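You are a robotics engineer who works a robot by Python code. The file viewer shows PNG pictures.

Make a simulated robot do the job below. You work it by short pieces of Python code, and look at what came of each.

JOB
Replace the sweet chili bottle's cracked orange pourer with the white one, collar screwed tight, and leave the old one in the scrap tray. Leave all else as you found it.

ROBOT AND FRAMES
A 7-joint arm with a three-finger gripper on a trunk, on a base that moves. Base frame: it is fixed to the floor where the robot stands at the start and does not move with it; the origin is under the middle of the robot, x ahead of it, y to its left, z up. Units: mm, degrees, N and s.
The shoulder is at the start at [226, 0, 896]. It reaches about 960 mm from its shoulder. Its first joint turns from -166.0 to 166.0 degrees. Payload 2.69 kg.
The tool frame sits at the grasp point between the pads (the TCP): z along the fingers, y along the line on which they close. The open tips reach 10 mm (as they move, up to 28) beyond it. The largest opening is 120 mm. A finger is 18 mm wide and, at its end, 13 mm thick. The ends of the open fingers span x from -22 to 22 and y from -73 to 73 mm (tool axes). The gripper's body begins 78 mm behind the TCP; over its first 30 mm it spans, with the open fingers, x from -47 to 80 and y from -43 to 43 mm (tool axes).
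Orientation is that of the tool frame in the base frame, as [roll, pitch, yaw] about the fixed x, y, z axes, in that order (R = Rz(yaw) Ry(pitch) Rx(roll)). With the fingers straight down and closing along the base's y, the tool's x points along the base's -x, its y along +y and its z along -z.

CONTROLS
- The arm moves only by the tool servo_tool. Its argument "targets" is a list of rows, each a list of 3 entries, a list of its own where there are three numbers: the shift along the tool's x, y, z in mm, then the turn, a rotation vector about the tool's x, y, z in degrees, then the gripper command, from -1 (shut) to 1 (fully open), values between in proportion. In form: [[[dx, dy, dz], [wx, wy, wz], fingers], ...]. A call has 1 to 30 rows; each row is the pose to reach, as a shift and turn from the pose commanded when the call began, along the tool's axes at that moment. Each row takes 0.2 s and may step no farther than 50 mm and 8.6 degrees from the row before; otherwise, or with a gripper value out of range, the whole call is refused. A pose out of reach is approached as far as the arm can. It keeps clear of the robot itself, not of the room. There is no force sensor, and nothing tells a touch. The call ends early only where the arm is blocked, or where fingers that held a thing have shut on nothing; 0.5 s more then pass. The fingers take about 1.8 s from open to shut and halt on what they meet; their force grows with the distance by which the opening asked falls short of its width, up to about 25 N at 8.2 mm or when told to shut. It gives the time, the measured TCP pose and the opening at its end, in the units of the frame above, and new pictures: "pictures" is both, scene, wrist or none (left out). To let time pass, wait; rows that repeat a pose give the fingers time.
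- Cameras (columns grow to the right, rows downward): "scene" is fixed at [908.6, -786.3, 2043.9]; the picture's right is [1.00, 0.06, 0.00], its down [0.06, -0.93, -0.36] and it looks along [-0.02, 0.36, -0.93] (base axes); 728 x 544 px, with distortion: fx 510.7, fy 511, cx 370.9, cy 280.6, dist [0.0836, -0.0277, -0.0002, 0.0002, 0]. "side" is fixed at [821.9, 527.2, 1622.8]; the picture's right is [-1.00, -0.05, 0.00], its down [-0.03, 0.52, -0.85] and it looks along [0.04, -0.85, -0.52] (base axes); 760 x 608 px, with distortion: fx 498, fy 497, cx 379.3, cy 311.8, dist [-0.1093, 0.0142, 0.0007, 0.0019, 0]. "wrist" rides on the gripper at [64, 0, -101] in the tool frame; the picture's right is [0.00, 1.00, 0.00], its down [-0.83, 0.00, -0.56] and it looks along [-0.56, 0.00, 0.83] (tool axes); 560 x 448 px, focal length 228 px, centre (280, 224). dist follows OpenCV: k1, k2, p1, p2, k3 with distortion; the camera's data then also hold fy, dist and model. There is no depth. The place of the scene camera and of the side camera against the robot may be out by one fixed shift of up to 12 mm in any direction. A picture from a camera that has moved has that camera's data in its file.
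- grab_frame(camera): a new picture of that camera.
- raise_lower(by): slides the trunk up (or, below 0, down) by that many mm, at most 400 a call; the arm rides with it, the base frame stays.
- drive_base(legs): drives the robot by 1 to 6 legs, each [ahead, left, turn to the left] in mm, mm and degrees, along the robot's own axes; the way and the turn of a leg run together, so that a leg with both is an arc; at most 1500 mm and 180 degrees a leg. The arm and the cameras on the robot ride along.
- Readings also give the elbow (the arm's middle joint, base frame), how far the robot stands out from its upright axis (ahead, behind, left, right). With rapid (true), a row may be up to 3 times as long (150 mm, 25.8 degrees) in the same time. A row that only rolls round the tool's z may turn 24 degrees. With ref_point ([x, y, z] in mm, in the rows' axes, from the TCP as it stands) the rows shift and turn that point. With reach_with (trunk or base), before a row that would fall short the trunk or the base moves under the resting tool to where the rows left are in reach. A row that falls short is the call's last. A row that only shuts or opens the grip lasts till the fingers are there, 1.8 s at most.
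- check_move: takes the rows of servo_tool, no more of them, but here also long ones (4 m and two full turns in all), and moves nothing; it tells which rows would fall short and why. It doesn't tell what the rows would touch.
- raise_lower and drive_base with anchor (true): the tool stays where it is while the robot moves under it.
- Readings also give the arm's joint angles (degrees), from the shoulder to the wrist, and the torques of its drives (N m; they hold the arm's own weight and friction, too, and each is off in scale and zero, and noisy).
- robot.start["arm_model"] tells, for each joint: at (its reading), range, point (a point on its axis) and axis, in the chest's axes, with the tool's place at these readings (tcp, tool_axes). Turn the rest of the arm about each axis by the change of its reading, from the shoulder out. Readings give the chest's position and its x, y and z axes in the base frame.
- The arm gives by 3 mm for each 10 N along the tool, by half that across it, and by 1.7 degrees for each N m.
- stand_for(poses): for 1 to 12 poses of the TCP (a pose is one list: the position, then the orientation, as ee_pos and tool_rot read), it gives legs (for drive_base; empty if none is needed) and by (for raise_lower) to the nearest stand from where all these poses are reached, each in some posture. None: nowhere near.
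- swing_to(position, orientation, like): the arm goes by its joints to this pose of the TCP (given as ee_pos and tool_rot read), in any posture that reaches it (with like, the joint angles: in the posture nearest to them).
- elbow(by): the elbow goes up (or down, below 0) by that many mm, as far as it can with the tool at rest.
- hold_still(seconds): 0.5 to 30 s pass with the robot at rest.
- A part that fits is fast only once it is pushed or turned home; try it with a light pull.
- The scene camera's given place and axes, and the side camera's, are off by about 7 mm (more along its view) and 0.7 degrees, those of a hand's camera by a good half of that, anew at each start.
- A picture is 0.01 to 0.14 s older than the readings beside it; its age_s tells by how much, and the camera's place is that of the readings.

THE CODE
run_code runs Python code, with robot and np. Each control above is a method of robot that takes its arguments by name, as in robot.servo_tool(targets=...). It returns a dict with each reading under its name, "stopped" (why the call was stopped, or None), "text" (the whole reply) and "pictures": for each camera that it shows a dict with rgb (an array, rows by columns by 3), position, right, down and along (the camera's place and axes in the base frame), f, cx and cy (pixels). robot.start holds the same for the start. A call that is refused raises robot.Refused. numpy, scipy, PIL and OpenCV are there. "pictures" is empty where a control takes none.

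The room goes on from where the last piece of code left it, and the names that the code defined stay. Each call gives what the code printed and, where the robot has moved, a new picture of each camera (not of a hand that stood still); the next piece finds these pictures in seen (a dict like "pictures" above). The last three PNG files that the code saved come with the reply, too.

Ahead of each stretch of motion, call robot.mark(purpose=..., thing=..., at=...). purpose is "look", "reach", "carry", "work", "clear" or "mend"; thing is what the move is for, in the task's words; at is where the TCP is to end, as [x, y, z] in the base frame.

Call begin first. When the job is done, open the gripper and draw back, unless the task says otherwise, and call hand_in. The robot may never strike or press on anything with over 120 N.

Request:
begin()

```text
The code runs in /workdir/runs/start0.
t: 0.0
ee_pos: [257.4, -332.3, 1054.9]
tool_rot: [-179.9, -0.1, -179.9]
grip_width: 120.2
joint angles: [18.7, 123.8, 50.4, 99.9, 45.1, 115.2, 38.4]
joint torques: [-0.64, 10.98, -6.66, -5.51, -0.1, -0.05, -0.04]
elbow: [491.3, -118.7, 1115.5]
trunk travel left (down, up): [-473.0, 140.0]
robot x, y, heading: [-1.9, -2.5, -0.1]
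stands out: [563.0, 306.0, 306.0, 415.0]
chest position: [125.8, 1.0, 896.1]
chest axes: [[1.0, 0.0, 0.0], [0.0, 1.0, 0.0], [0.0, 0.0, 1.0]]
at 0 s; pictures: scene, wrist, side
```

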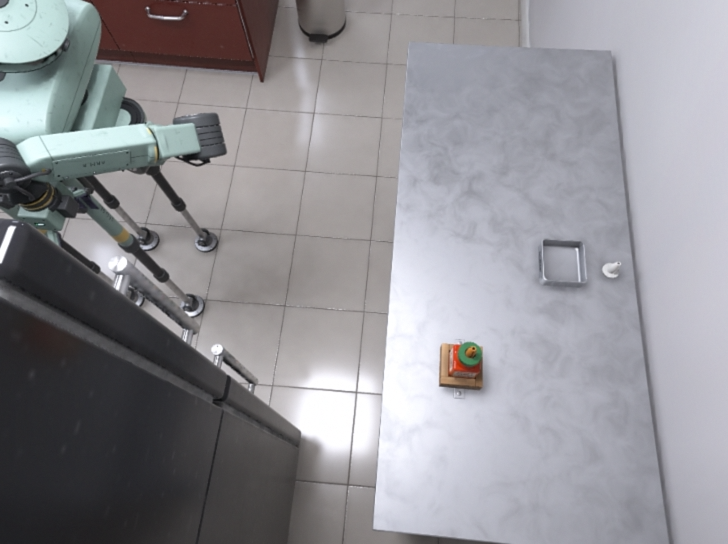

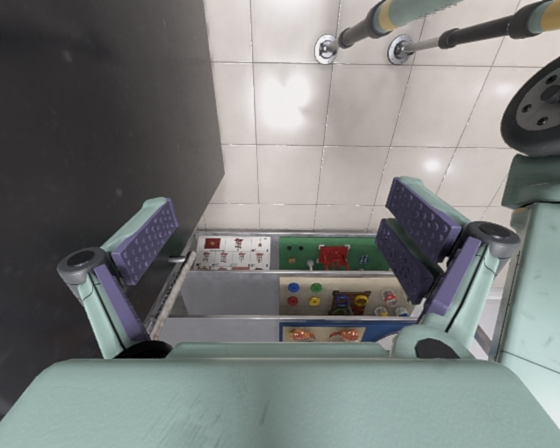

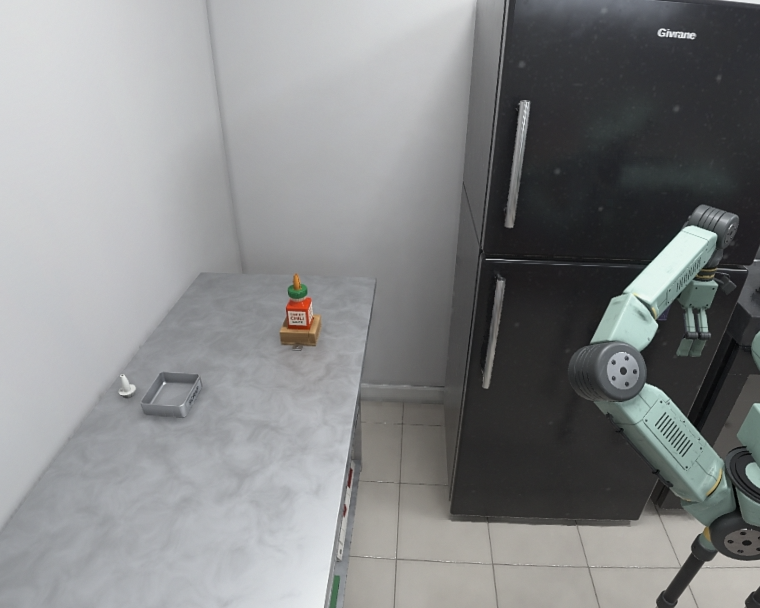

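```python
import cv2, json
from PIL import Image
st=robot.start
print(st.keys())
print(json.dumps(st['arm_model'],default=lambda x: np.array(x).tolist()))
P=st['pictures']
for k,v in P.items():
    print(k,{a:b for a,b in v.items() if a!='rgb'})
def crop(p,box,s,name):
    im=Image.fromarray(p['rgb']).crop(box)
    im=im.resize((im.width*s,im.height*s),Image.BICUBIC); im.save(name)
crop(P['side'],(260,260,340,360),10,'a.png')
crop(P['scene'],(420,325,510,410),10,'b.png')
crop(P['side'],(105,355,215,430),9,'c.png')
```

```text
dict_keys(['stopped', 'text', 't', 'ee_pos', 'tool_rot', 'grip_width', 'joint angles', 'joint torques', 'elbow', 'trunk travel left (down, up)', 'robot x, y, heading', 'stands out', 'chest position', 'chest axes', 'pictures', 'arm_model'])
{"at": [18.7, 123.76, 50.37, 99.86, 45.08, 115.16, 38.4], "range": [[-164.0, 164.0], [-66.0, 124.0], [-147.0, 147.0], [2.0, 147.0], [-164.0, 164.0], [-115.0, 115.0], [-172.0, 172.0]], "point": [[100.0, 0.0, 100.0], [100.0, 0.0, 0.0], [185.0, -28.8, 60.0], [362.9, -117.7, 218.8], [305.1, -195.3, 290.5], [131.6, -332.7, 395.1], [131.5, -332.8, 325.1]], "axis": [[0.0, 0.0, -1.0], [-0.3206, -0.9472, 0.0], [0.7875, -0.2666, 0.5557], [0.2009, -0.7414, -0.6403], [-0.7089, -0.5611, 0.4273], [0.6206, -0.7841, -0.0002], [-0.0019, -0.0013, -1.0]], "slides": [false, false, false, false, false, false, false], "tcp": [131.1, -333.0, 159.7], "tool_axes": [[-1.0, 0.0008, 0.0019], [0.0008, 1.0, -0.0013], [-0.0019, -0.0013, -1.0]]}
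scene {'position': array([ 908.6, -786.3, 2043.9]), 'right': array([0.998 , 0.0636, 0.    ]), 'down': array([ 0.0593, -0.9301, -0.3624]), 'along': array([-0.0231,  0.3617, -0.932 ]), 'f': 510.7, 'cx': 370.9, 'cy': 280.6, 'fy': 511.0, 'dist': array([ 0.0836, -0.0277, -0.0002,  0.0002,  0.    ]), 'model': 'radial', 'age_s': 0.101}
wrist {'position': array([ 192.3, -332.9, 1157.5]), 'right': array([-4.4e-03,  1.0e+00, -7.0e-04]), 'down': array([0.8318, 0.004 , 0.555 ]), 'along': array([ 0.555 ,  0.0018, -0.8318]), 'f': 228.2, 'cx': 280.0, 'cy': 224.0, 'age_s': 0.12}
side {'position': array([ 821.9,  527.2, 1622.8]), 'right': array([-0.9987, -0.0501,  0.    ]), 'down': array([-0.0261,  0.5198, -0.8539]), 'along': array([ 0.0427, -0.8528, -0.5205]), 'f': 498.0, 'cx': 379.3, 'cy': 311.8, 'fy': 497.0, 'dist': array([-0.1093,  0.0142,  0.0007,  0.0019,  0.    ]), 'model': 'radial', 'age_s': 0.121}
at 0 s; pictures: a.png, b.png, c.png
```

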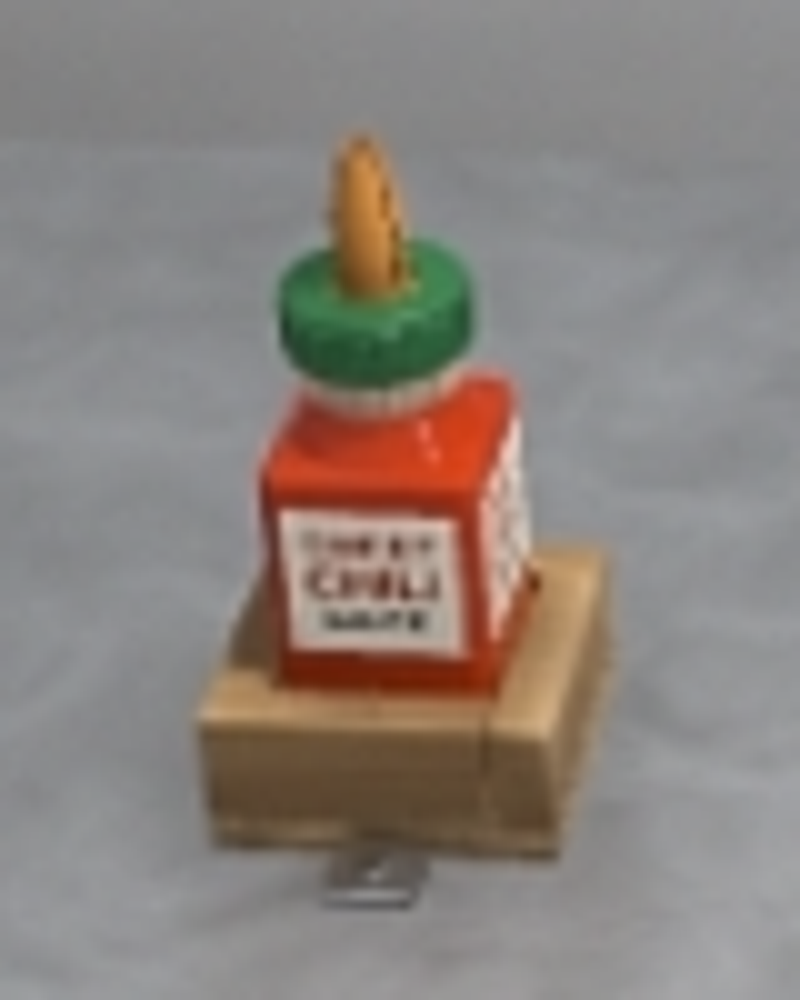

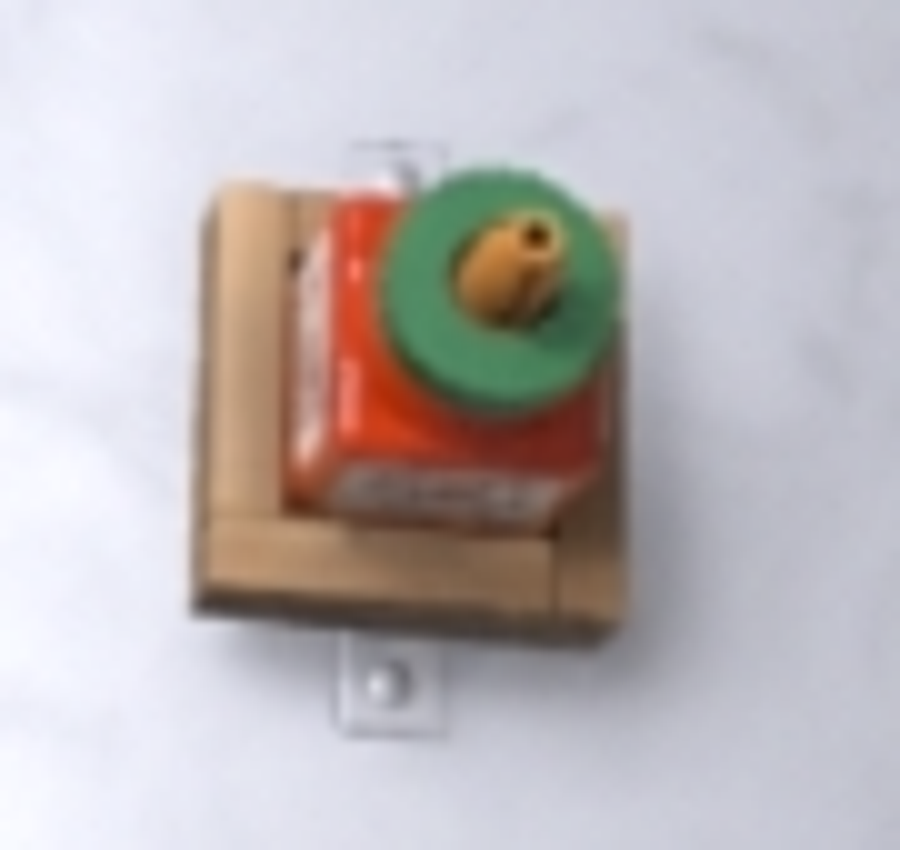

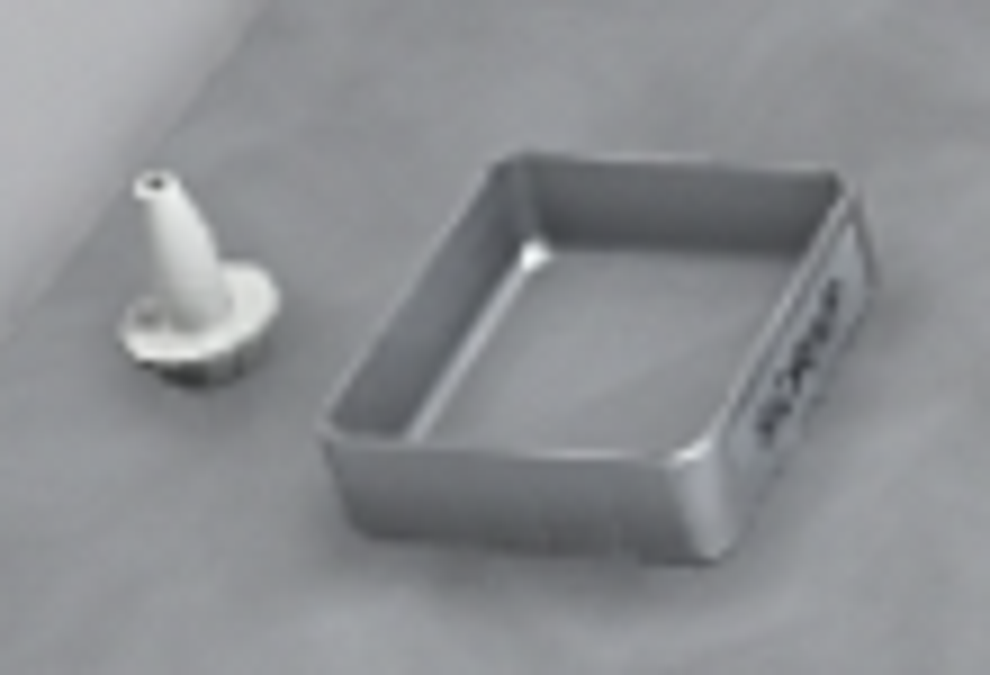

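```python
from scipy.spatial.transform import Rotation as Rot
def ray(p,u,v):
    K=np.array([[p['f'],0,p['cx']],[0,p.get('fy',p['f']),p['cy']],[0,0,1.]])
    d=np.array(p.get('dist',np.zeros(5)),float)
    x,y=cv2.undistortPoints(np.array([[[u,v]]],float),K,d)[0,0]
    r=x*np.array(p['right'])+y*np.array(p['down'])+np.array(p['along'])
    return np.array(p['position'],float),r/np.linalg.norm(r)
def proj(p,X):
    X=np.atleast_2d(X).astype(float)-p['position']
    c=np.stack([X@p['right'],X@p['down'],X@p['along']],1)
    K=np.array([[p['f'],0,p['cx']],[0,p.get('fy',p['f']),p['cy']],[0,0,1.]])
    return cv2.projectPoints(c,np.zeros(3),np.zeros(3),K,np.array(p.get('dist',np.zeros(5)),float))[0][:,0]
def tri(*obs):
    A=np.zeros((3,3));b=np.zeros(3);rs=[]
    for p,u,v in obs:
        o,d=ray(p,u,v);M=np.eye(3)-np.outer(d,d);A+=M;b+=M@o;rs.append((o,M))
    X=np.linalg.solve(A,b)
    return X.round(1),[round(float(np.linalg.norm(M@(X-o))),1) for o,M in rs]
def onz(p,u,v,z):
    o,d=ray(p,u,v);return (o+d*(z-o[2])/d[2]).round(1)
S,D=P['scene'],P['side']
# average frames
def avg(cam,n=8):
    fs=[robot.grab_frame(camera=cam)['pictures'][cam] for i in range(n)]
    p=dict(fs[-1]);p['rgb']=np.mean([f['rgb'] for f in fs],0).round().astype(np.uint8);return p
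S=avg('scene');D=avg('side')
crop(S,(525,225,635,300),9,'a.png')
print('orange tip',tri((S,420+53.6-.5,325+23.4-.5),(D,260+36.1-.5,260+14.2-.5)))
print('collar top',tri((S,420+50-.5,325+28.6-.5),(D,260+37.5-.5,260+28.2-.5)))
print('table corner',tri((S,373,529),(D,376,278.5)))
print('screw',tri((S,420+40-.5,325+17.6-.5),(D,260+37.7-.5,260+87.7-.5)))
crop(S,(0,0,364,544),2,'b.png')
crop(D,(430,150,760,608),2,'c.png')
```

```text
orange tip (array([1084.3, -537.8, 1076. ]), [5.5, 5.5])
collar top (array([1084.4, -538.7, 1036.7]), [5.5, 5.5])
table corner (array([ 910.4, -872.7,  891.8]), [7.9, 7.9])
screw (array([1085.9, -480.5,  897.6]), [6.6, 6.6])
at 0 s; pictures: a.png, b.png, c.png
```

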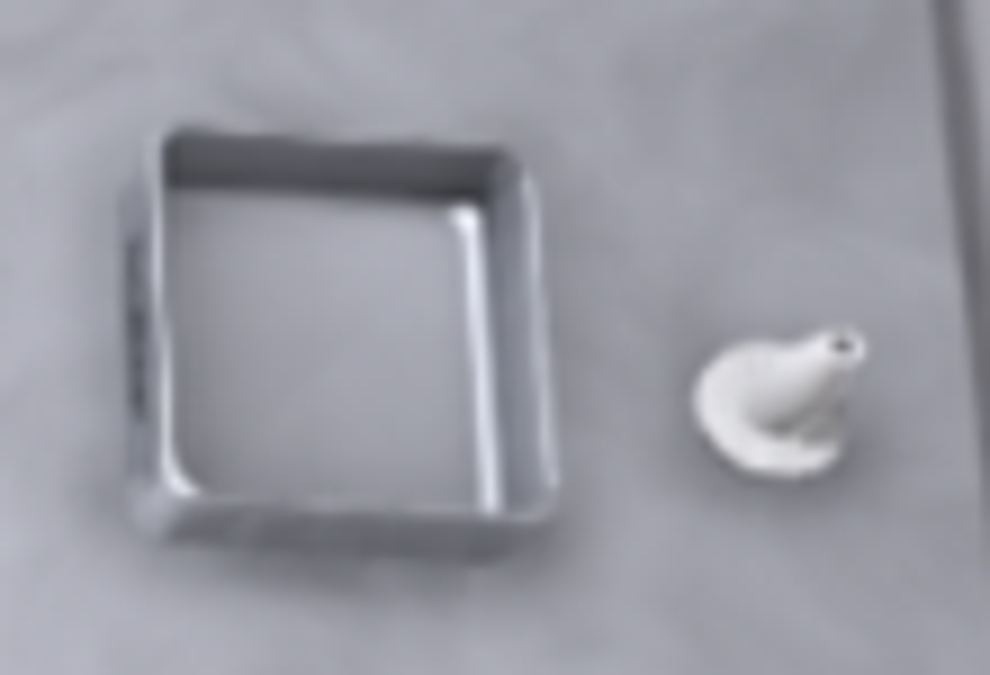

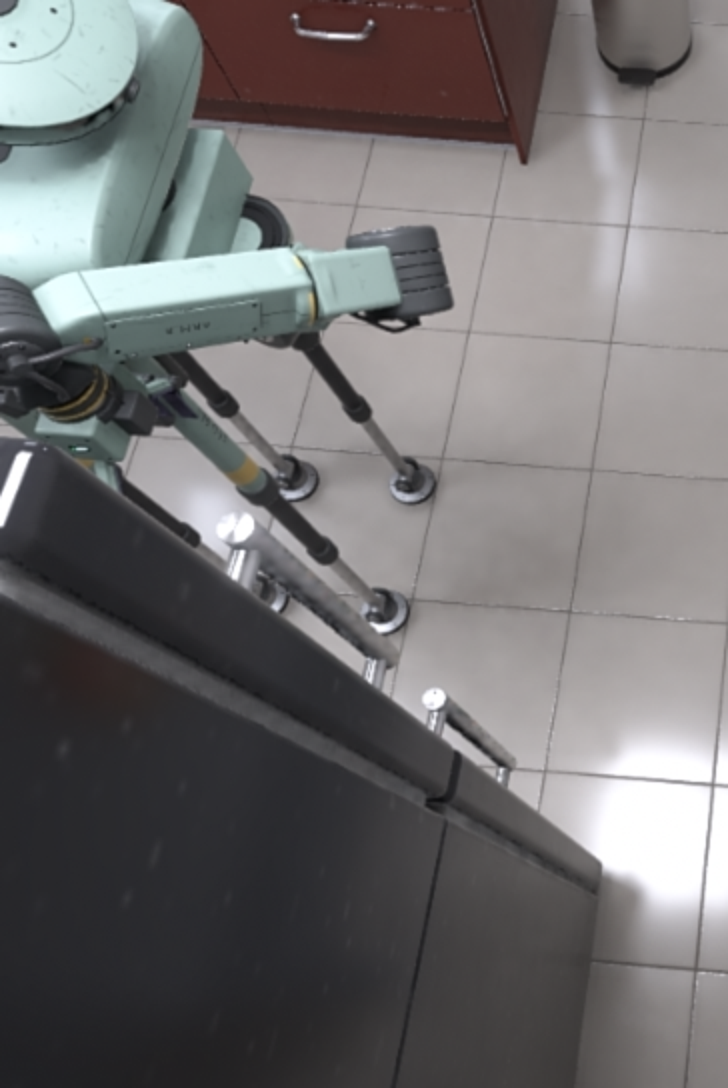

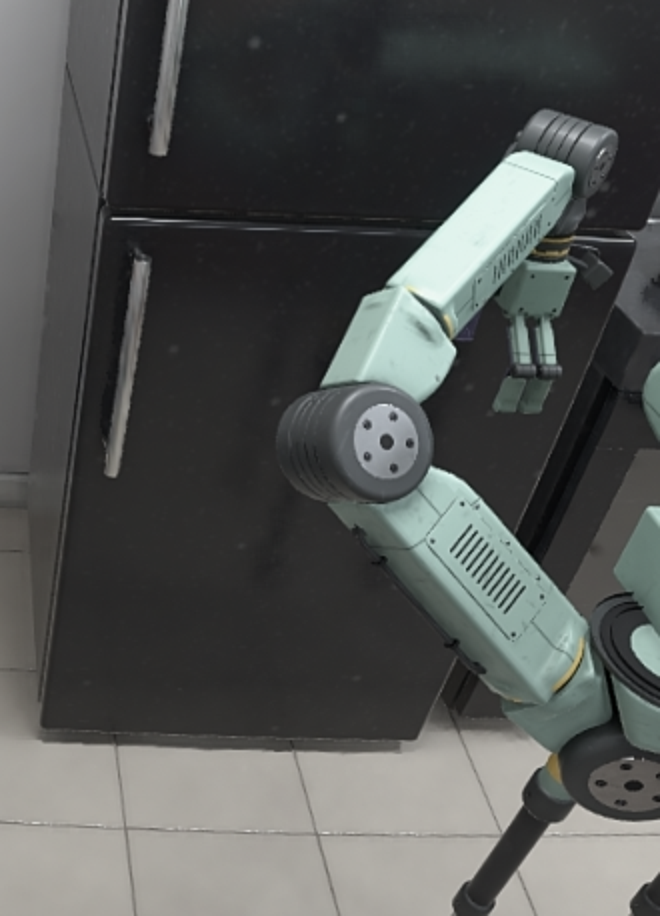

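```python
print('white tip',tri((S,525+843/9-.5,225+345/9-.5),(D,105+157/9-.5,355+184/9-.5)))
print('white flange',tri((S,525+772/9-.5,225+409/9-.5),(D,105+200/9-.5,355+312/9-.5)))
for n,(a,b) in {'tray -x+y':((165,130),(705,465)),'tray +x+y':((530,148),(318,437)),'tray +x-y':((555,520),(512,152)),'tray-x-y':((168,495),(850,175))}.items():
    print(n,tri((S,525+a[0]/9-.5,225+a[1]/9-.5),(D,105+b[0]/9-.5,355+b[1]/9-.5)))
for u,v in [(408,43),(611,51),(373,529),(666,540),(390,290)]: print('table',onz(S,u,v,892))
print('fridge floor corner',onz(D,449,519,0),onz(D,638,520,0))
print('handle low top',tri((S,217,349),(D,500.5,278)))
print('handle low bot',tri((S,256,383),(D,486,388)))
print('handle up top',tri((S,118,264),(D,524,102)))
print('handle up bot',tri((S,196,329),(D,509,227)))
print('fridge door corner',tri((S,230,377),(D,482,252)))
for u,v in [(206,240),(148,239),(192,305),(132,297)]: print('foot',onz(S,u,v,10))
print('cab',onz(S,263,82,0),'bin',onz(S,318,42,0))
```

```text
white tip (array([1440. , -283.1,  947.7]), [4.2, 4.2])
white flange (array([1440.4, -283.4,  906.2]), [4.0, 4.0])
tray -x+y (array([1279.8, -220.4,  923.2]), [7.1, 7.1])
tray +x+y (array([1375.2, -220.8,  924.9]), [5.6, 5.6])
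tray +x-y (array([1371.7, -327.6,  927.1]), [5.7, 5.7])
tray-x-y (array([1277.8, -325.2,  925.6]), [3.4, 3.4])
table [940.2 403.5 892. ]
table [1514.1  399.6  892. ]
table [ 918.2 -872.2  892. ]
table [1491.7 -846.6  892. ]
table [ 927.4 -360.5  892. ]
fridge floor corner [ 618.7 -645.9    0. ] [-106.5 -653.5    0. ]
handle low top (array([ 586.3, -565.4, 1060.2]), [7.3, 7.3])
handle low bot (array([ 585.5, -569.4,  707.5]), [11.0, 11.0])
handle up top (array([ 584.4, -560.3, 1471.5]), [6.0, 6.0])
handle up bot (array([ 585.3, -562.3, 1194. ]), [9.4, 9.4])
fridge door corner (array([ 630.3, -624.9, 1101.4]), [9.2, 9.2])
foot [126.8 147.   10. ]
foot [-121.   134.8   10. ]
foot [ 123.1 -152.8   10. ]
foot [-127.5 -133.1   10. ]
cab [ 255.2 1029.2    0. ] bin [ 502.9 1301.4    0. ]
at 0 s; pictures: none, as the robot has not moved
```

```python
from scipy.optimize import least_squares
am=st['arm_model'];Q0=np.array(am['at']);RG=np.array(am['range']);PT=np.array(am['point']);AX=np.array(am['axis'])
def fk(q):
    R=np.eye(3);t=np.zeros(3);pts=[]
    for i in range(7):
        pts.append(R@PT[i]+t)
        Ri=Rot.from_rotvec(AX[i]/np.linalg.norm(AX[i])*np.radians(q[i]-Q0[i])).as_matrix()
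        t=t+R@(PT[i]-Ri@PT[i]);R=R@Ri
    return R@np.array(am['tcp'])+t,R@np.array(am['tool_axes']).T,np.array(pts)
def E(rpy): return Rot.from_euler('xyz',rpy,degrees=True).as_matrix()
def Rz(a): return E([0,0,a])
def ik(pos,R,base,cz,q0,q2=112):
    B=Rz(base[2]);c=np.array([base[0],base[1],cz])+B@[127,0,0]
    p=B.T@(np.array(pos)-c);Rr=B.T@R
    def f(q):
        a,b,_=fk(q);return np.r_[a-p,300*Rot.from_matrix(b@Rr.T).as_rotvec(),0.05*(q[1]-q2)]
    s=least_squares(f,np.clip(q0,RG[:,0]+1,RG[:,1]-1),bounds=(RG[:,0],RG[:,1]))
    return s.x.round(0),round(np.linalg.norm(s.fun[:6]),1),(B@fk(s.x)[2][3]+c).round(0)
print('wall floor',onz(S,520,10,0),onz(S,521,44,0))
print('back wall floor',onz(D,400,402,0))
for uv in [(243,272),(207,0)]:
    o,d=ray(D,*uv);yb=onz(D,400,402,0)[1]-12;print(o+d*(yb-o[1])/d[1])
print(proj(D,[[257,-397,1045],[257,-267,1045],[257,-332,1291]]))
for base in [(570,-170,0),(570,-130,-20),(580,-190,-10)]:
    print(base)
    for pos in [(1084,-538,1150),(1084,-538,1045),(1326,-273,935),(1440,-283,940),(1440,-283,1020),(1130,-400,920)]:
        print(pos,*ik(pos,E([180,0,180]),base,1030,Q0))
print(robot.stand_for(poses=[[1084,-538,1150,180,0,180],[1084,-538,1045,180,0,180],[1326,-273,935,180,0,180],[1440,-283,940,180,0,180],[1440,-283,1020,180,0,180],[1130,-400,920,180,0,180]])['text'])
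crop(S,(480,0,728,330),3,'a.png')
crop(D,(640,190,760,380),6,'b.png')
crop(D,(300,350,460,608),4,'c.png')
```

```text
wall floor [1540.2 1572.6    0. ] [1539.4 1346.6    0. ]
back wall floor [  813.2 -1297.9    -0. ]
[ 1491.48371981 -1309.9          681.61160619]
[ 1489.40810312 -1309.9         1701.41760197]
[[655.92184552 324.43971199]
 [682.38819306 359.61201032]
 [706.07563321 232.31153344]]
(570, -170, 0)
(1084, -538, 1150) [  3. 119.  65.  83.  61. 115.  81.] 0.0 [1102. -218. 1218.]
(1084, -538, 1045) [ -2. 112.  71.  97.  65. 105.  78.] 0.0 [1127. -195. 1175.]
(1326, -273, 935) [-36. 112.  91.  91.  68.  89. 126.] 0.0 [ 1.087e+03 -1.000e+00  1.164e+03]
(1440, -283, 940) [-18. 112. 105.  56.  64.  91. 145.] 0.0 [1129. -100. 1156.]
(1440, -283, 1020) [-14. 112.  93.  46.  72. 103. 147.] 0.0 [1130. -122. 1163.]
(1130, -400, 920) [-29. 112.  82. 119.  67.  86.  89.] 0.0 [1104.  -40. 1169.]
(570, -130, -20)
(1084, -538, 1150) [-24. 119.  63.  87.  60. 115.  83.] 0.0 [1093. -218. 1217.]
(1084, -538, 1045) [-28. 112.  69. 101.  64. 104.  80.] 0.0 [1114. -193. 1176.]
(1326, -273, 935) [-59. 112.  92.  89.  68.  89. 131.] 0.0 [1064.  -23. 1164.]
(1440, -283, 940) [-39. 112. 107.  53.  62.  91. 150.] 0.0 [1113. -129. 1155.]
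(1440, -283, 1020) [-35. 112.  95.  41.  72. 103. 153.] 0.0 [1116. -153. 1162.]
(1130, -400, 920) [-56. 112.  82. 121.  67.  86.  94.] 0.0 [1074.  -43. 1170.]
(580, -190, -10)
(1084, -538, 1150) [-17. 118.  60.  93.  57. 115.  79.] 0.0 [1114. -220. 1216.]
(1084, -538, 1045) [-22. 112.  67. 107.  62. 104.  77.] 0.0 [1132. -195. 1178.]
(1326, -273, 935) [-54. 112.  90.  94.  68.  89. 131.] 0.0 [1067.  -21. 1165.]
(1440, -283, 940) [-36. 112. 102.  61.  65.  90. 147.] 0.0 [1121. -113. 1158.]
(1440, -283, 1020) [-33. 112.  90.  52.  72. 103. 149.] 0.0 [1125. -131. 1165.]
(1130, -400, 920) [-50. 112.  79. 126.  66.  85.  93.] 0.0 [1079.  -42. 1171.]
legs: [[600.0, -225.0, 0.0]]
by: 100.0
at 0 s; pictures: scene, wrist, side, a.png, b.png, c.png
```

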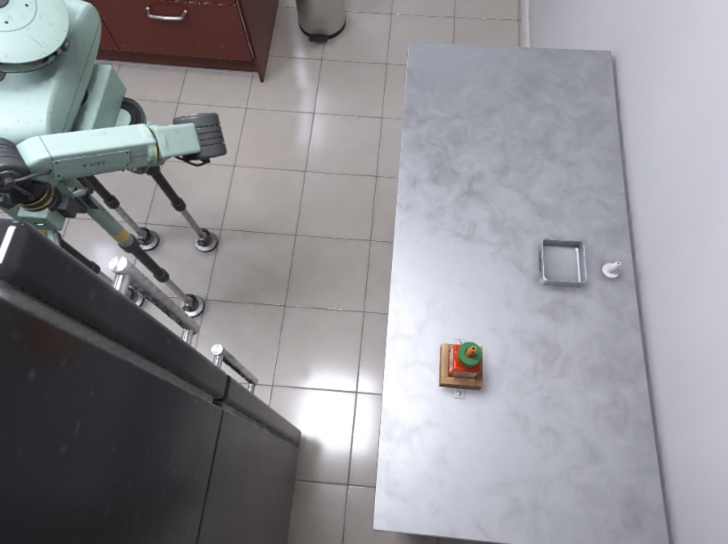

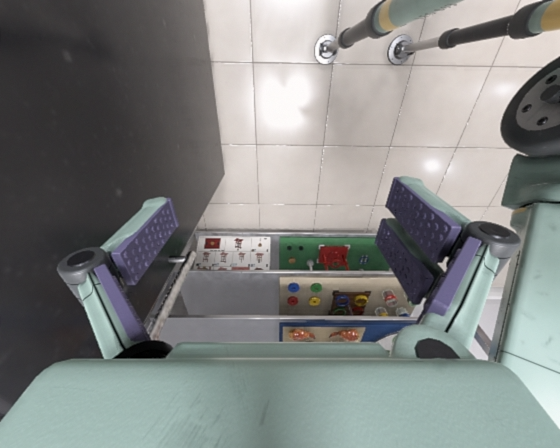

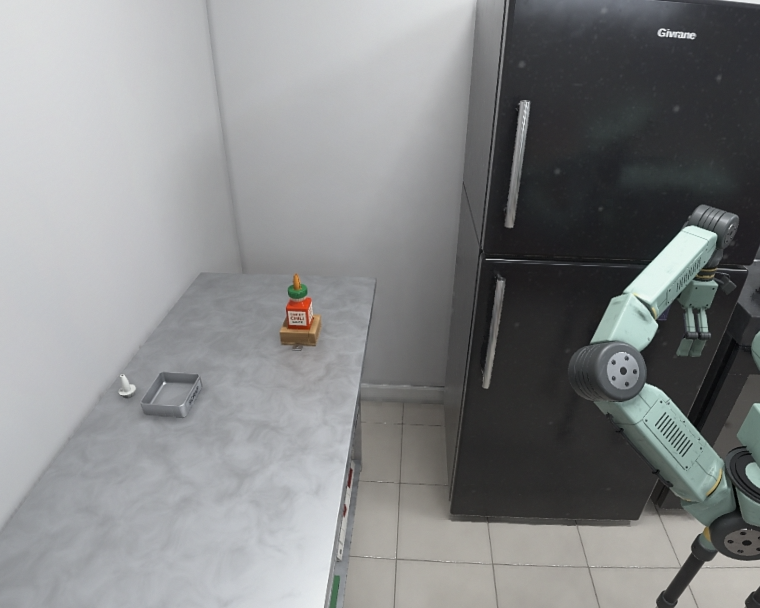

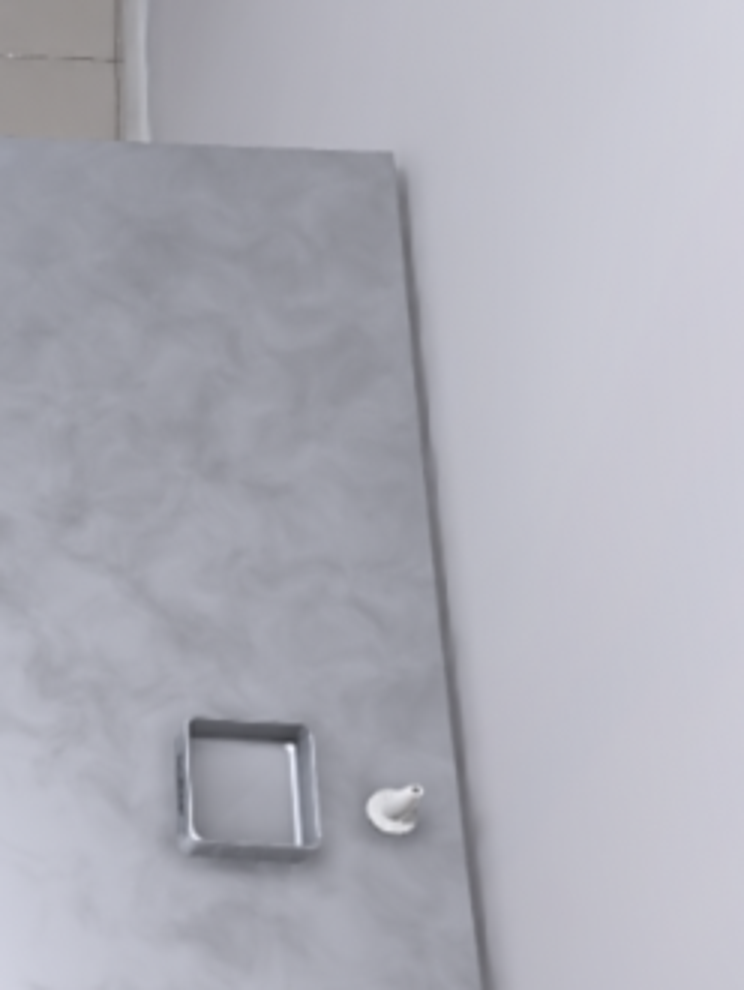

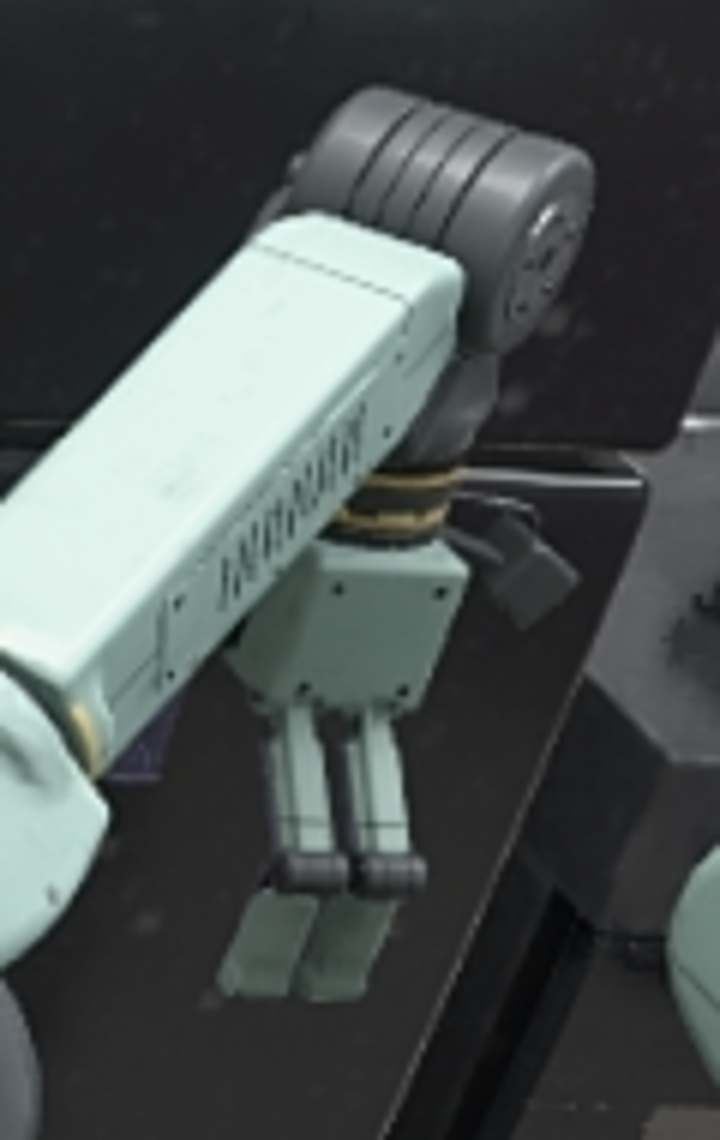

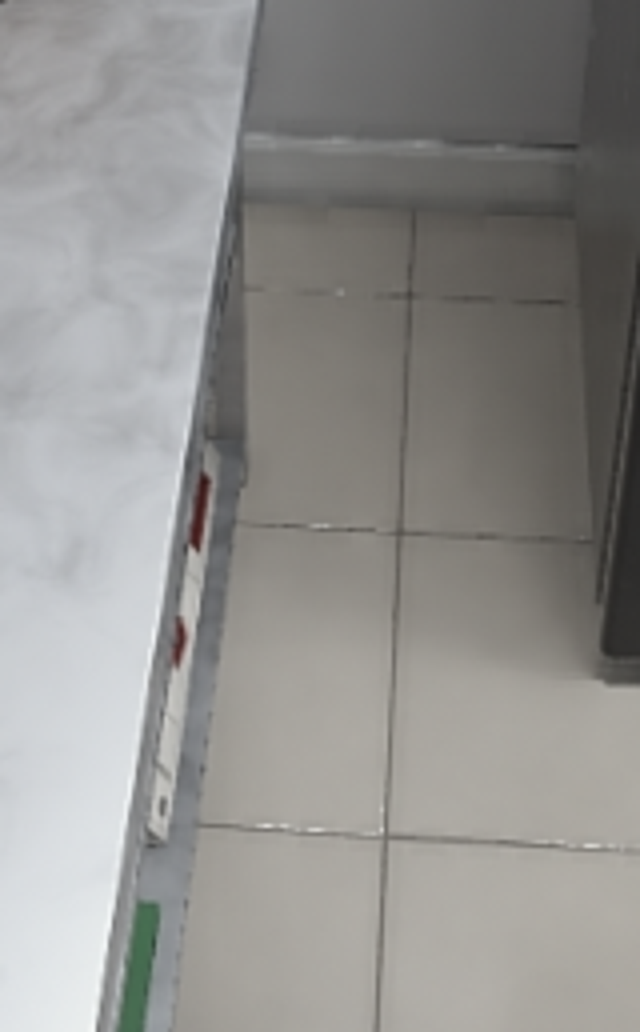

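```python
W0=avg('wrist',4)
robot.mark(purpose='reach',thing='collar of the sweet chili bottle',at=[1084,-538,1045])
r=robot.raise_lower(by=125);print(r['text'])
r=robot.drive_base(legs=[[575,-118,0]]);print(r['text'])
```

```text
t: 2.1
ee_pos: [256.9, -333.0, 1179.7]
tool_rot: [-179.9, -0.1, -179.9]
grip_width: 120.2
joint angles: [18.7, 123.8, 50.4, 99.9, 45.0, 115.1, 38.4]
joint torques: [-0.14, 11.56, -6.83, -5.58, -0.19, 0.06, -0.01]
elbow: [487.7, -116.9, 1239.0]
trunk travel left (down, up): [-598.0, 15.0]
robot x, y, heading: [-1.9, -2.5, -0.1]
stands out: [563.0, 306.0, 306.0, 414.0]
chest position: [127.1, -0.2, 1019.2]
chest axes: [[1.0, 0.0, -0.0001], [0.0, 1.0, 0.0], [0.0001, 0.0, 1.0]]
t: 5.3
ee_pos: [830.1, -447.3, 1180.4]
tool_rot: [-179.9, -0.2, -179.9]
grip_width: 120.2
joint angles: [18.7, 123.8, 50.3, 99.8, 45.0, 115.2, 38.4]
joint torques: [-0.44, 11.73, -6.73, -5.25, -0.07, -0.04, -0.05]
elbow: [1059.0, -230.9, 1238.1]
trunk travel left (down, up): [-597.0, 16.0]
robot x, y, heading: [569.8, -109.6, 0.5]
stands out: [564.0, 306.0, 306.0, 415.0]
chest position: [695.9, -115.1, 1020.7]
chest axes: [[1.0, 0.0045, -0.0008], [-0.0045, 1.0, 0.0001], [0.0008, 0.0, 1.0]]
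at 5 s; pictures: scene, wrist, side
```

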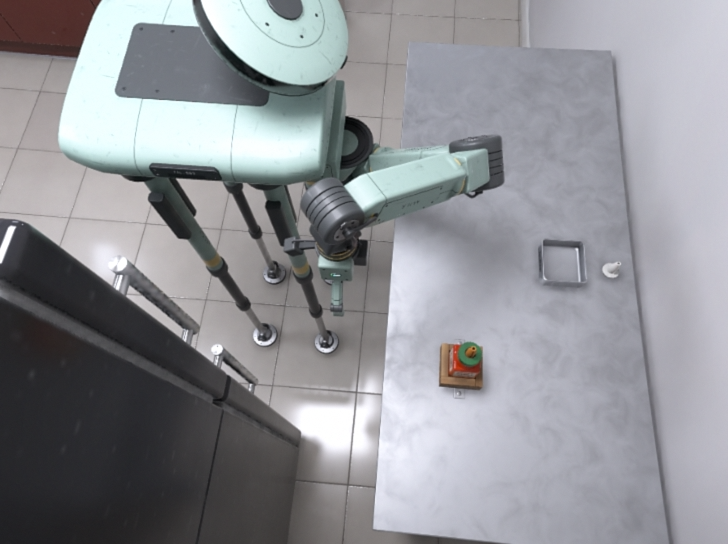

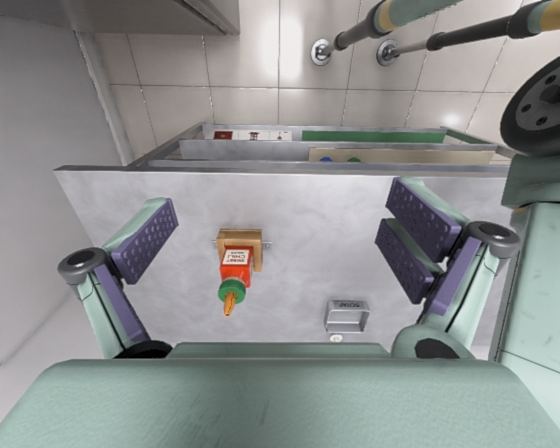

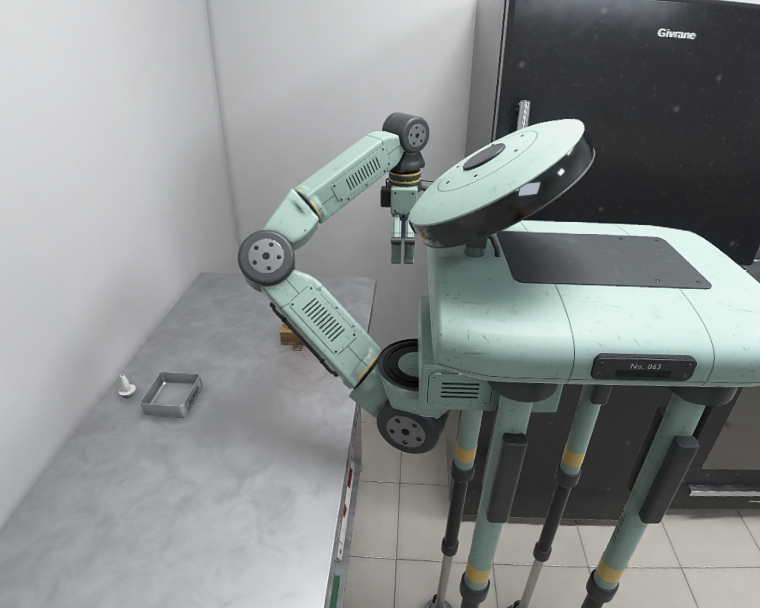

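```python
from scipy.spatial.transform import Slerp
W1=avg('wrist',6)
crop(W1,(200,220,280,325),9,'a.png')
print(proj(W1,[[1084.3,-537.8,1076],[1084.4,-538.7,1036.7],[1440,-283,906]]))
last=r
CMD=dict(p=np.array(r['ee_pos'],float),R=E(r['tool_rot']),g=1.0)
def G(w): return float(np.clip(w/60.-1,-1,1))
def Rd(yaw): return E([180,0,yaw])
def plan(wps,step=35,astep=8):
    # wps: (pos,R,grip[,step]) absolute -> list of absolute rows
    p,R,g=CMD['p'],CMD['R'],CMD['g'];out=[]
    for w in wps:
        p1=np.array(w[0],float) if w[0] is not None else p;R1=w[1] if w[1] is not None else R;g1=w[2] if w[2] is not None else g
        s=w[3] if len(w)>3 else step
        rv=Rot.from_matrix(R.T@R1).as_rotvec()
        n=max(1,int(np.ceil(np.linalg.norm(p1-p)/s)),int(np.ceil(np.degrees(np.linalg.norm(rv))/astep)))
        for i in range(1,n+1): out.append((p+(p1-p)*i/n,R@Rot.from_rotvec(rv*i/n).as_matrix(),g1))
        p,R,g=p1,R1,g1
    return out
def rel(rows):
    p,R=CMD['p'],CMD['R']
    return [[(R.T@(a-p)).tolist(),Rot.from_matrix(R.T@b).as_rotvec(degrees=True).tolist(),g] for a,b,g in rows]
def show(r): print('stopped',r['stopped'],'t',r['t'],'pos',r['ee_pos'],'rot',r['tool_rot'],'w',r['grip_width'],'\n  q',r['joint angles'],'tau',r['joint torques'],'chest z',r['chest position'][2])
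def go(wps,**k):
    global last
    rows=plan(wps,**k)
    while rows:
        ch,rows=rows[:30],rows[30:]
        last=robot.servo_tool(targets=rel(ch))
        CMD.update(p=ch[-1][0],R=ch[-1][1],g=ch[-1][2])
        if last['stopped']: print(last['text']);break
    show(last);print('  err',(np.array(last['ee_pos'])-CMD['p']).round(1))
    return last
def chk(wps,**k): print(robot.check_move(targets=rel(plan(wps,**k)))['text'])
print(ik((1084,-538,1120),Rd(100),(570,-112,0.3),1020,Q0))
print(ik((1084,-538,1045),Rd(100),(570,-112,0.3),1020,Q0))
print(ik((1084,-538,1045),Rd(100),(570,-112,0.3),1020,Q0,q2=123))
chk([((1084,-538,1120),Rd(110),G(75))])
```

```text
[[219.20364443 323.42890511]
 [223.95026414 301.92995943]
 [332.82326483 342.49883786]]
(array([ 14., 116.,  69.,  75.,  68., 115., 162.]), np.float64(0.0), array([1098., -216., 1191.]))
(array([ 10., 112.,  74.,  85.,  68., 107., 159.]), np.float64(0.0), array([1117., -197., 1164.]))
(array([  7., 123.,  85.,  85.,  57.,  97., 164.]), np.float64(0.0), array([1091., -182., 1219.]))
every row is in reach
at 5 s; pictures: scene, wrist, side, a.png
```

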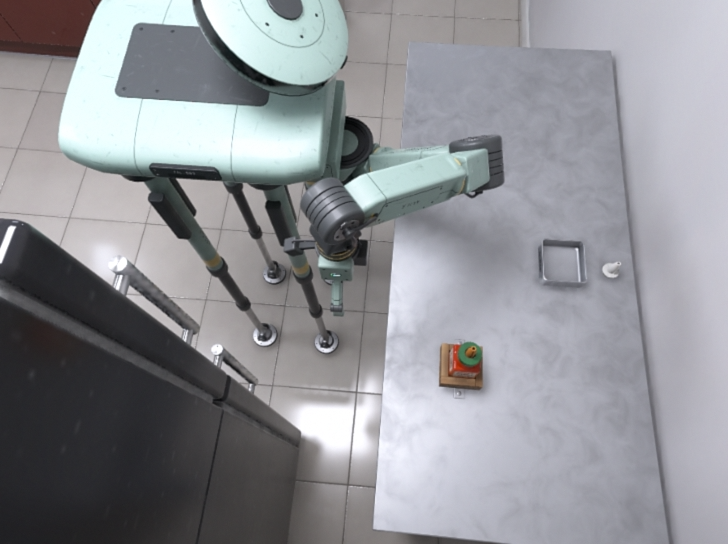

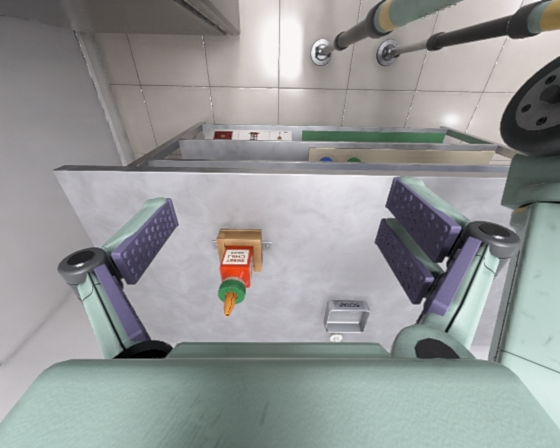

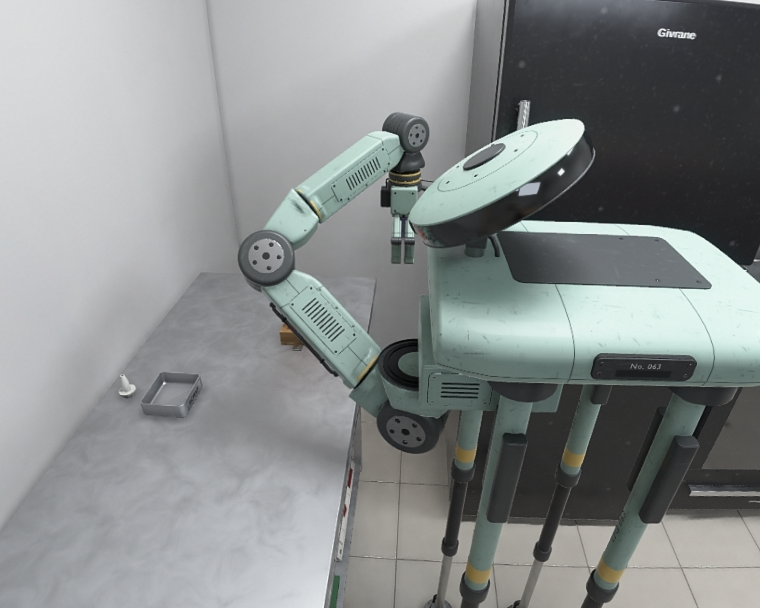

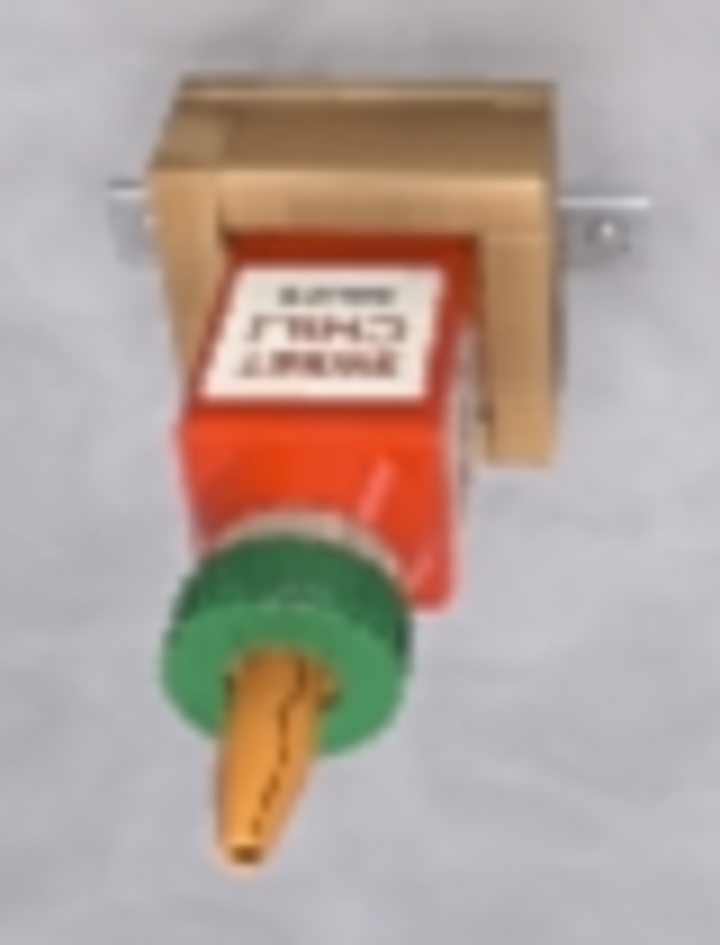

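```python
S1=avg('scene',4);D1=avg('side',4);r1=last
robot.mark(purpose='reach',thing='collar of the sweet chili bottle',at=[1078,-527,1040])
r2=go([((1040,-515,1125),Rd(135),G(80))])
W2=avg('wrist',6);S2=avg('scene',4);D2=avg('side',4)
print({a:b for a,b in W2.items() if a!='rgb'})
crop(W2,(0,0,560,448),2,'a.png')
```

```text
stopped None t 7.2 pos [1040.3, -513.0, 1126.4] rot [179.7, -0.3, 135.2] w 80.2 
  q [10.1, 116.6, 64.7, 84.5, 63.1, 115.4, 118.3] tau [-1.05, 16.48, -8.48, -3.28, 0.05, -0.05, -0.05] chest z 1020.5
  err [0.3 2.  1.4]
{'position': array([ 993.3, -468. , 1229.3]), 'right': array([0.7018, 0.7124, 0.0053]), 'down': array([ 0.5923, -0.5876,  0.5512]), 'along': array([ 0.3958, -0.3837, -0.8344]), 'f': 228.2, 'cx': 280.0, 'cy': 224.0, 'age_s': 0.123}
at 7 s; pictures: scene, wrist, side, a.png
```

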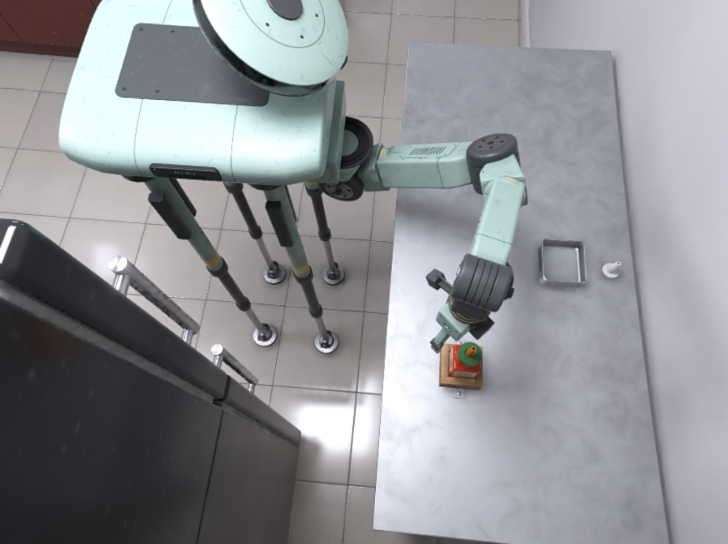

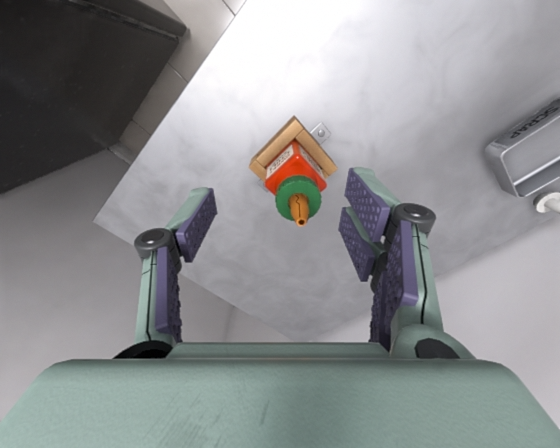

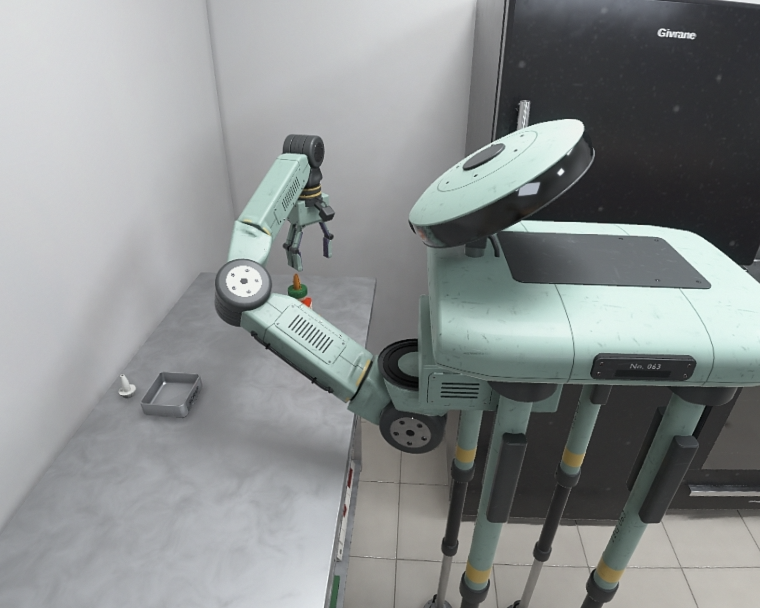

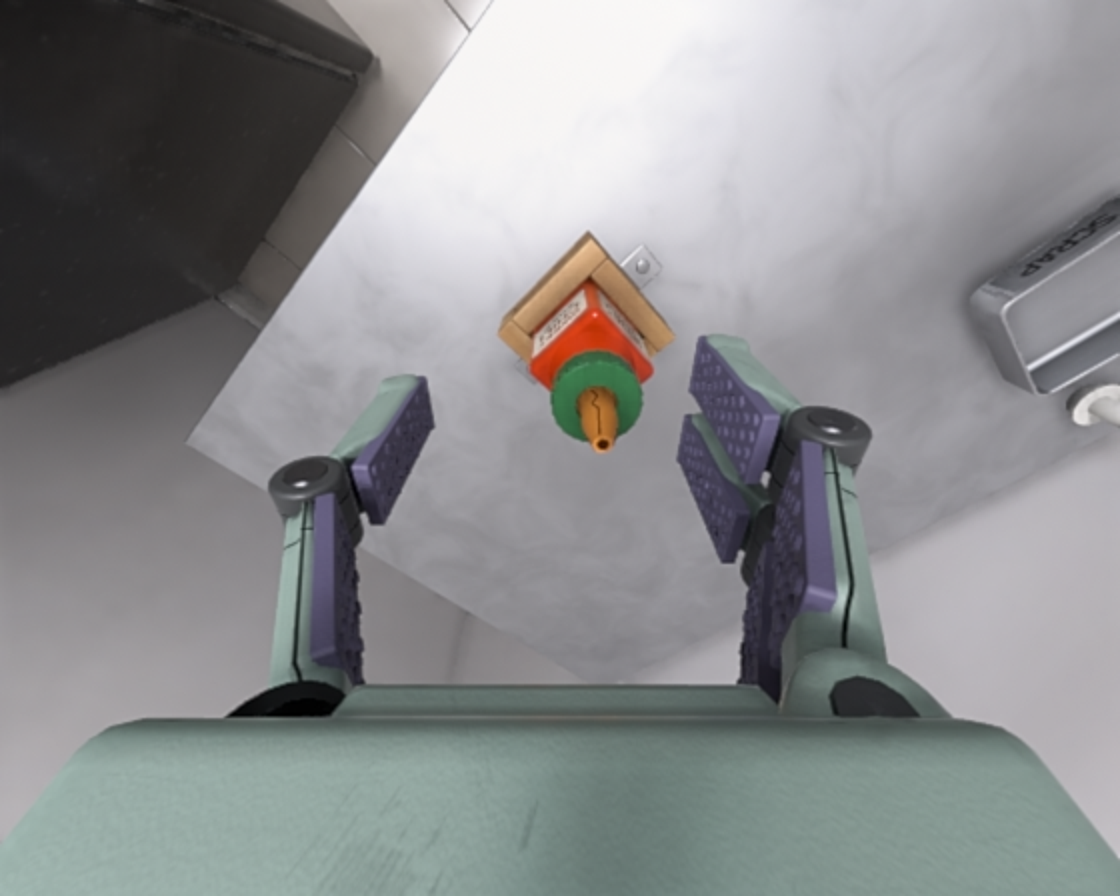

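```python
def zoom(p,box,s,name,pts=None,curves=None,grid=10):
    im=np.array(Image.fromarray(p['rgb']).crop(box).resize(((box[2]-box[0])*s,(box[3]-box[1])*s),Image.BICUBIC))
    T=lambda uv:(int(round((uv[0]+.5-box[0])*s-.5)),int(round((uv[1]+.5-box[1])*s-.5)))
    for u in range(-(-box[0]//grid)*grid,box[2],grid):
        x=T((u,0))[0];cv2.line(im,(x,0),(x,10),(0,0,255),1);cv2.putText(im,str(u),(x-12,22),0,.4,(0,0,255),1)
    for v in range(-(-box[1]//grid)*grid,box[3],grid):
        y=T((0,v))[1];cv2.line(im,(0,y),(10,y),(0,0,255),1);cv2.putText(im,str(v),(12,y+4),0,.4,(0,0,255),1)
    if pts is not None:
        for uv in proj(p,pts): cv2.drawMarker(im,T(uv),(255,0,255),cv2.MARKER_CROSS,10,1)
    for c in curves or []:
        for uv in proj(p,c): cv2.circle(im,T(uv),1,(255,0,255),-1)
    Image.fromarray(im).save(name)
def circ(c,r,n=60,R=np.eye(3)):
    a=np.linspace(0,2*np.pi,n,endpoint=False);return np.array(c,float)+np.stack([r*np.cos(a),r*np.sin(a),0*a],1)@R.T
zoom(W2,(240,110,400,240),7,'a.png')
zoom(D2,(270,195,350,315),9,'b.png')
zoom(W2,(130,150,440,300),4,'c.png')
print(tri((W1,226.8,314.3),(W2,300.7,221.2)))
print(tri((W1,200+606/9-.5,220+238/9-.5),(W2,321,132.3)))
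print(tri((W1,54,170),(W2,93,221)))
```

```text
(array([1083.9, -529.9, 1060.6]), [0.7, 0.7])
(array([1085.5, -474.5,  886.4]), [0.2, 0.2])
(array([ 916.5, -860.9,  881.7]), [1.0, 1.0])
at 7 s; pictures: a.png, b.png, c.png
```

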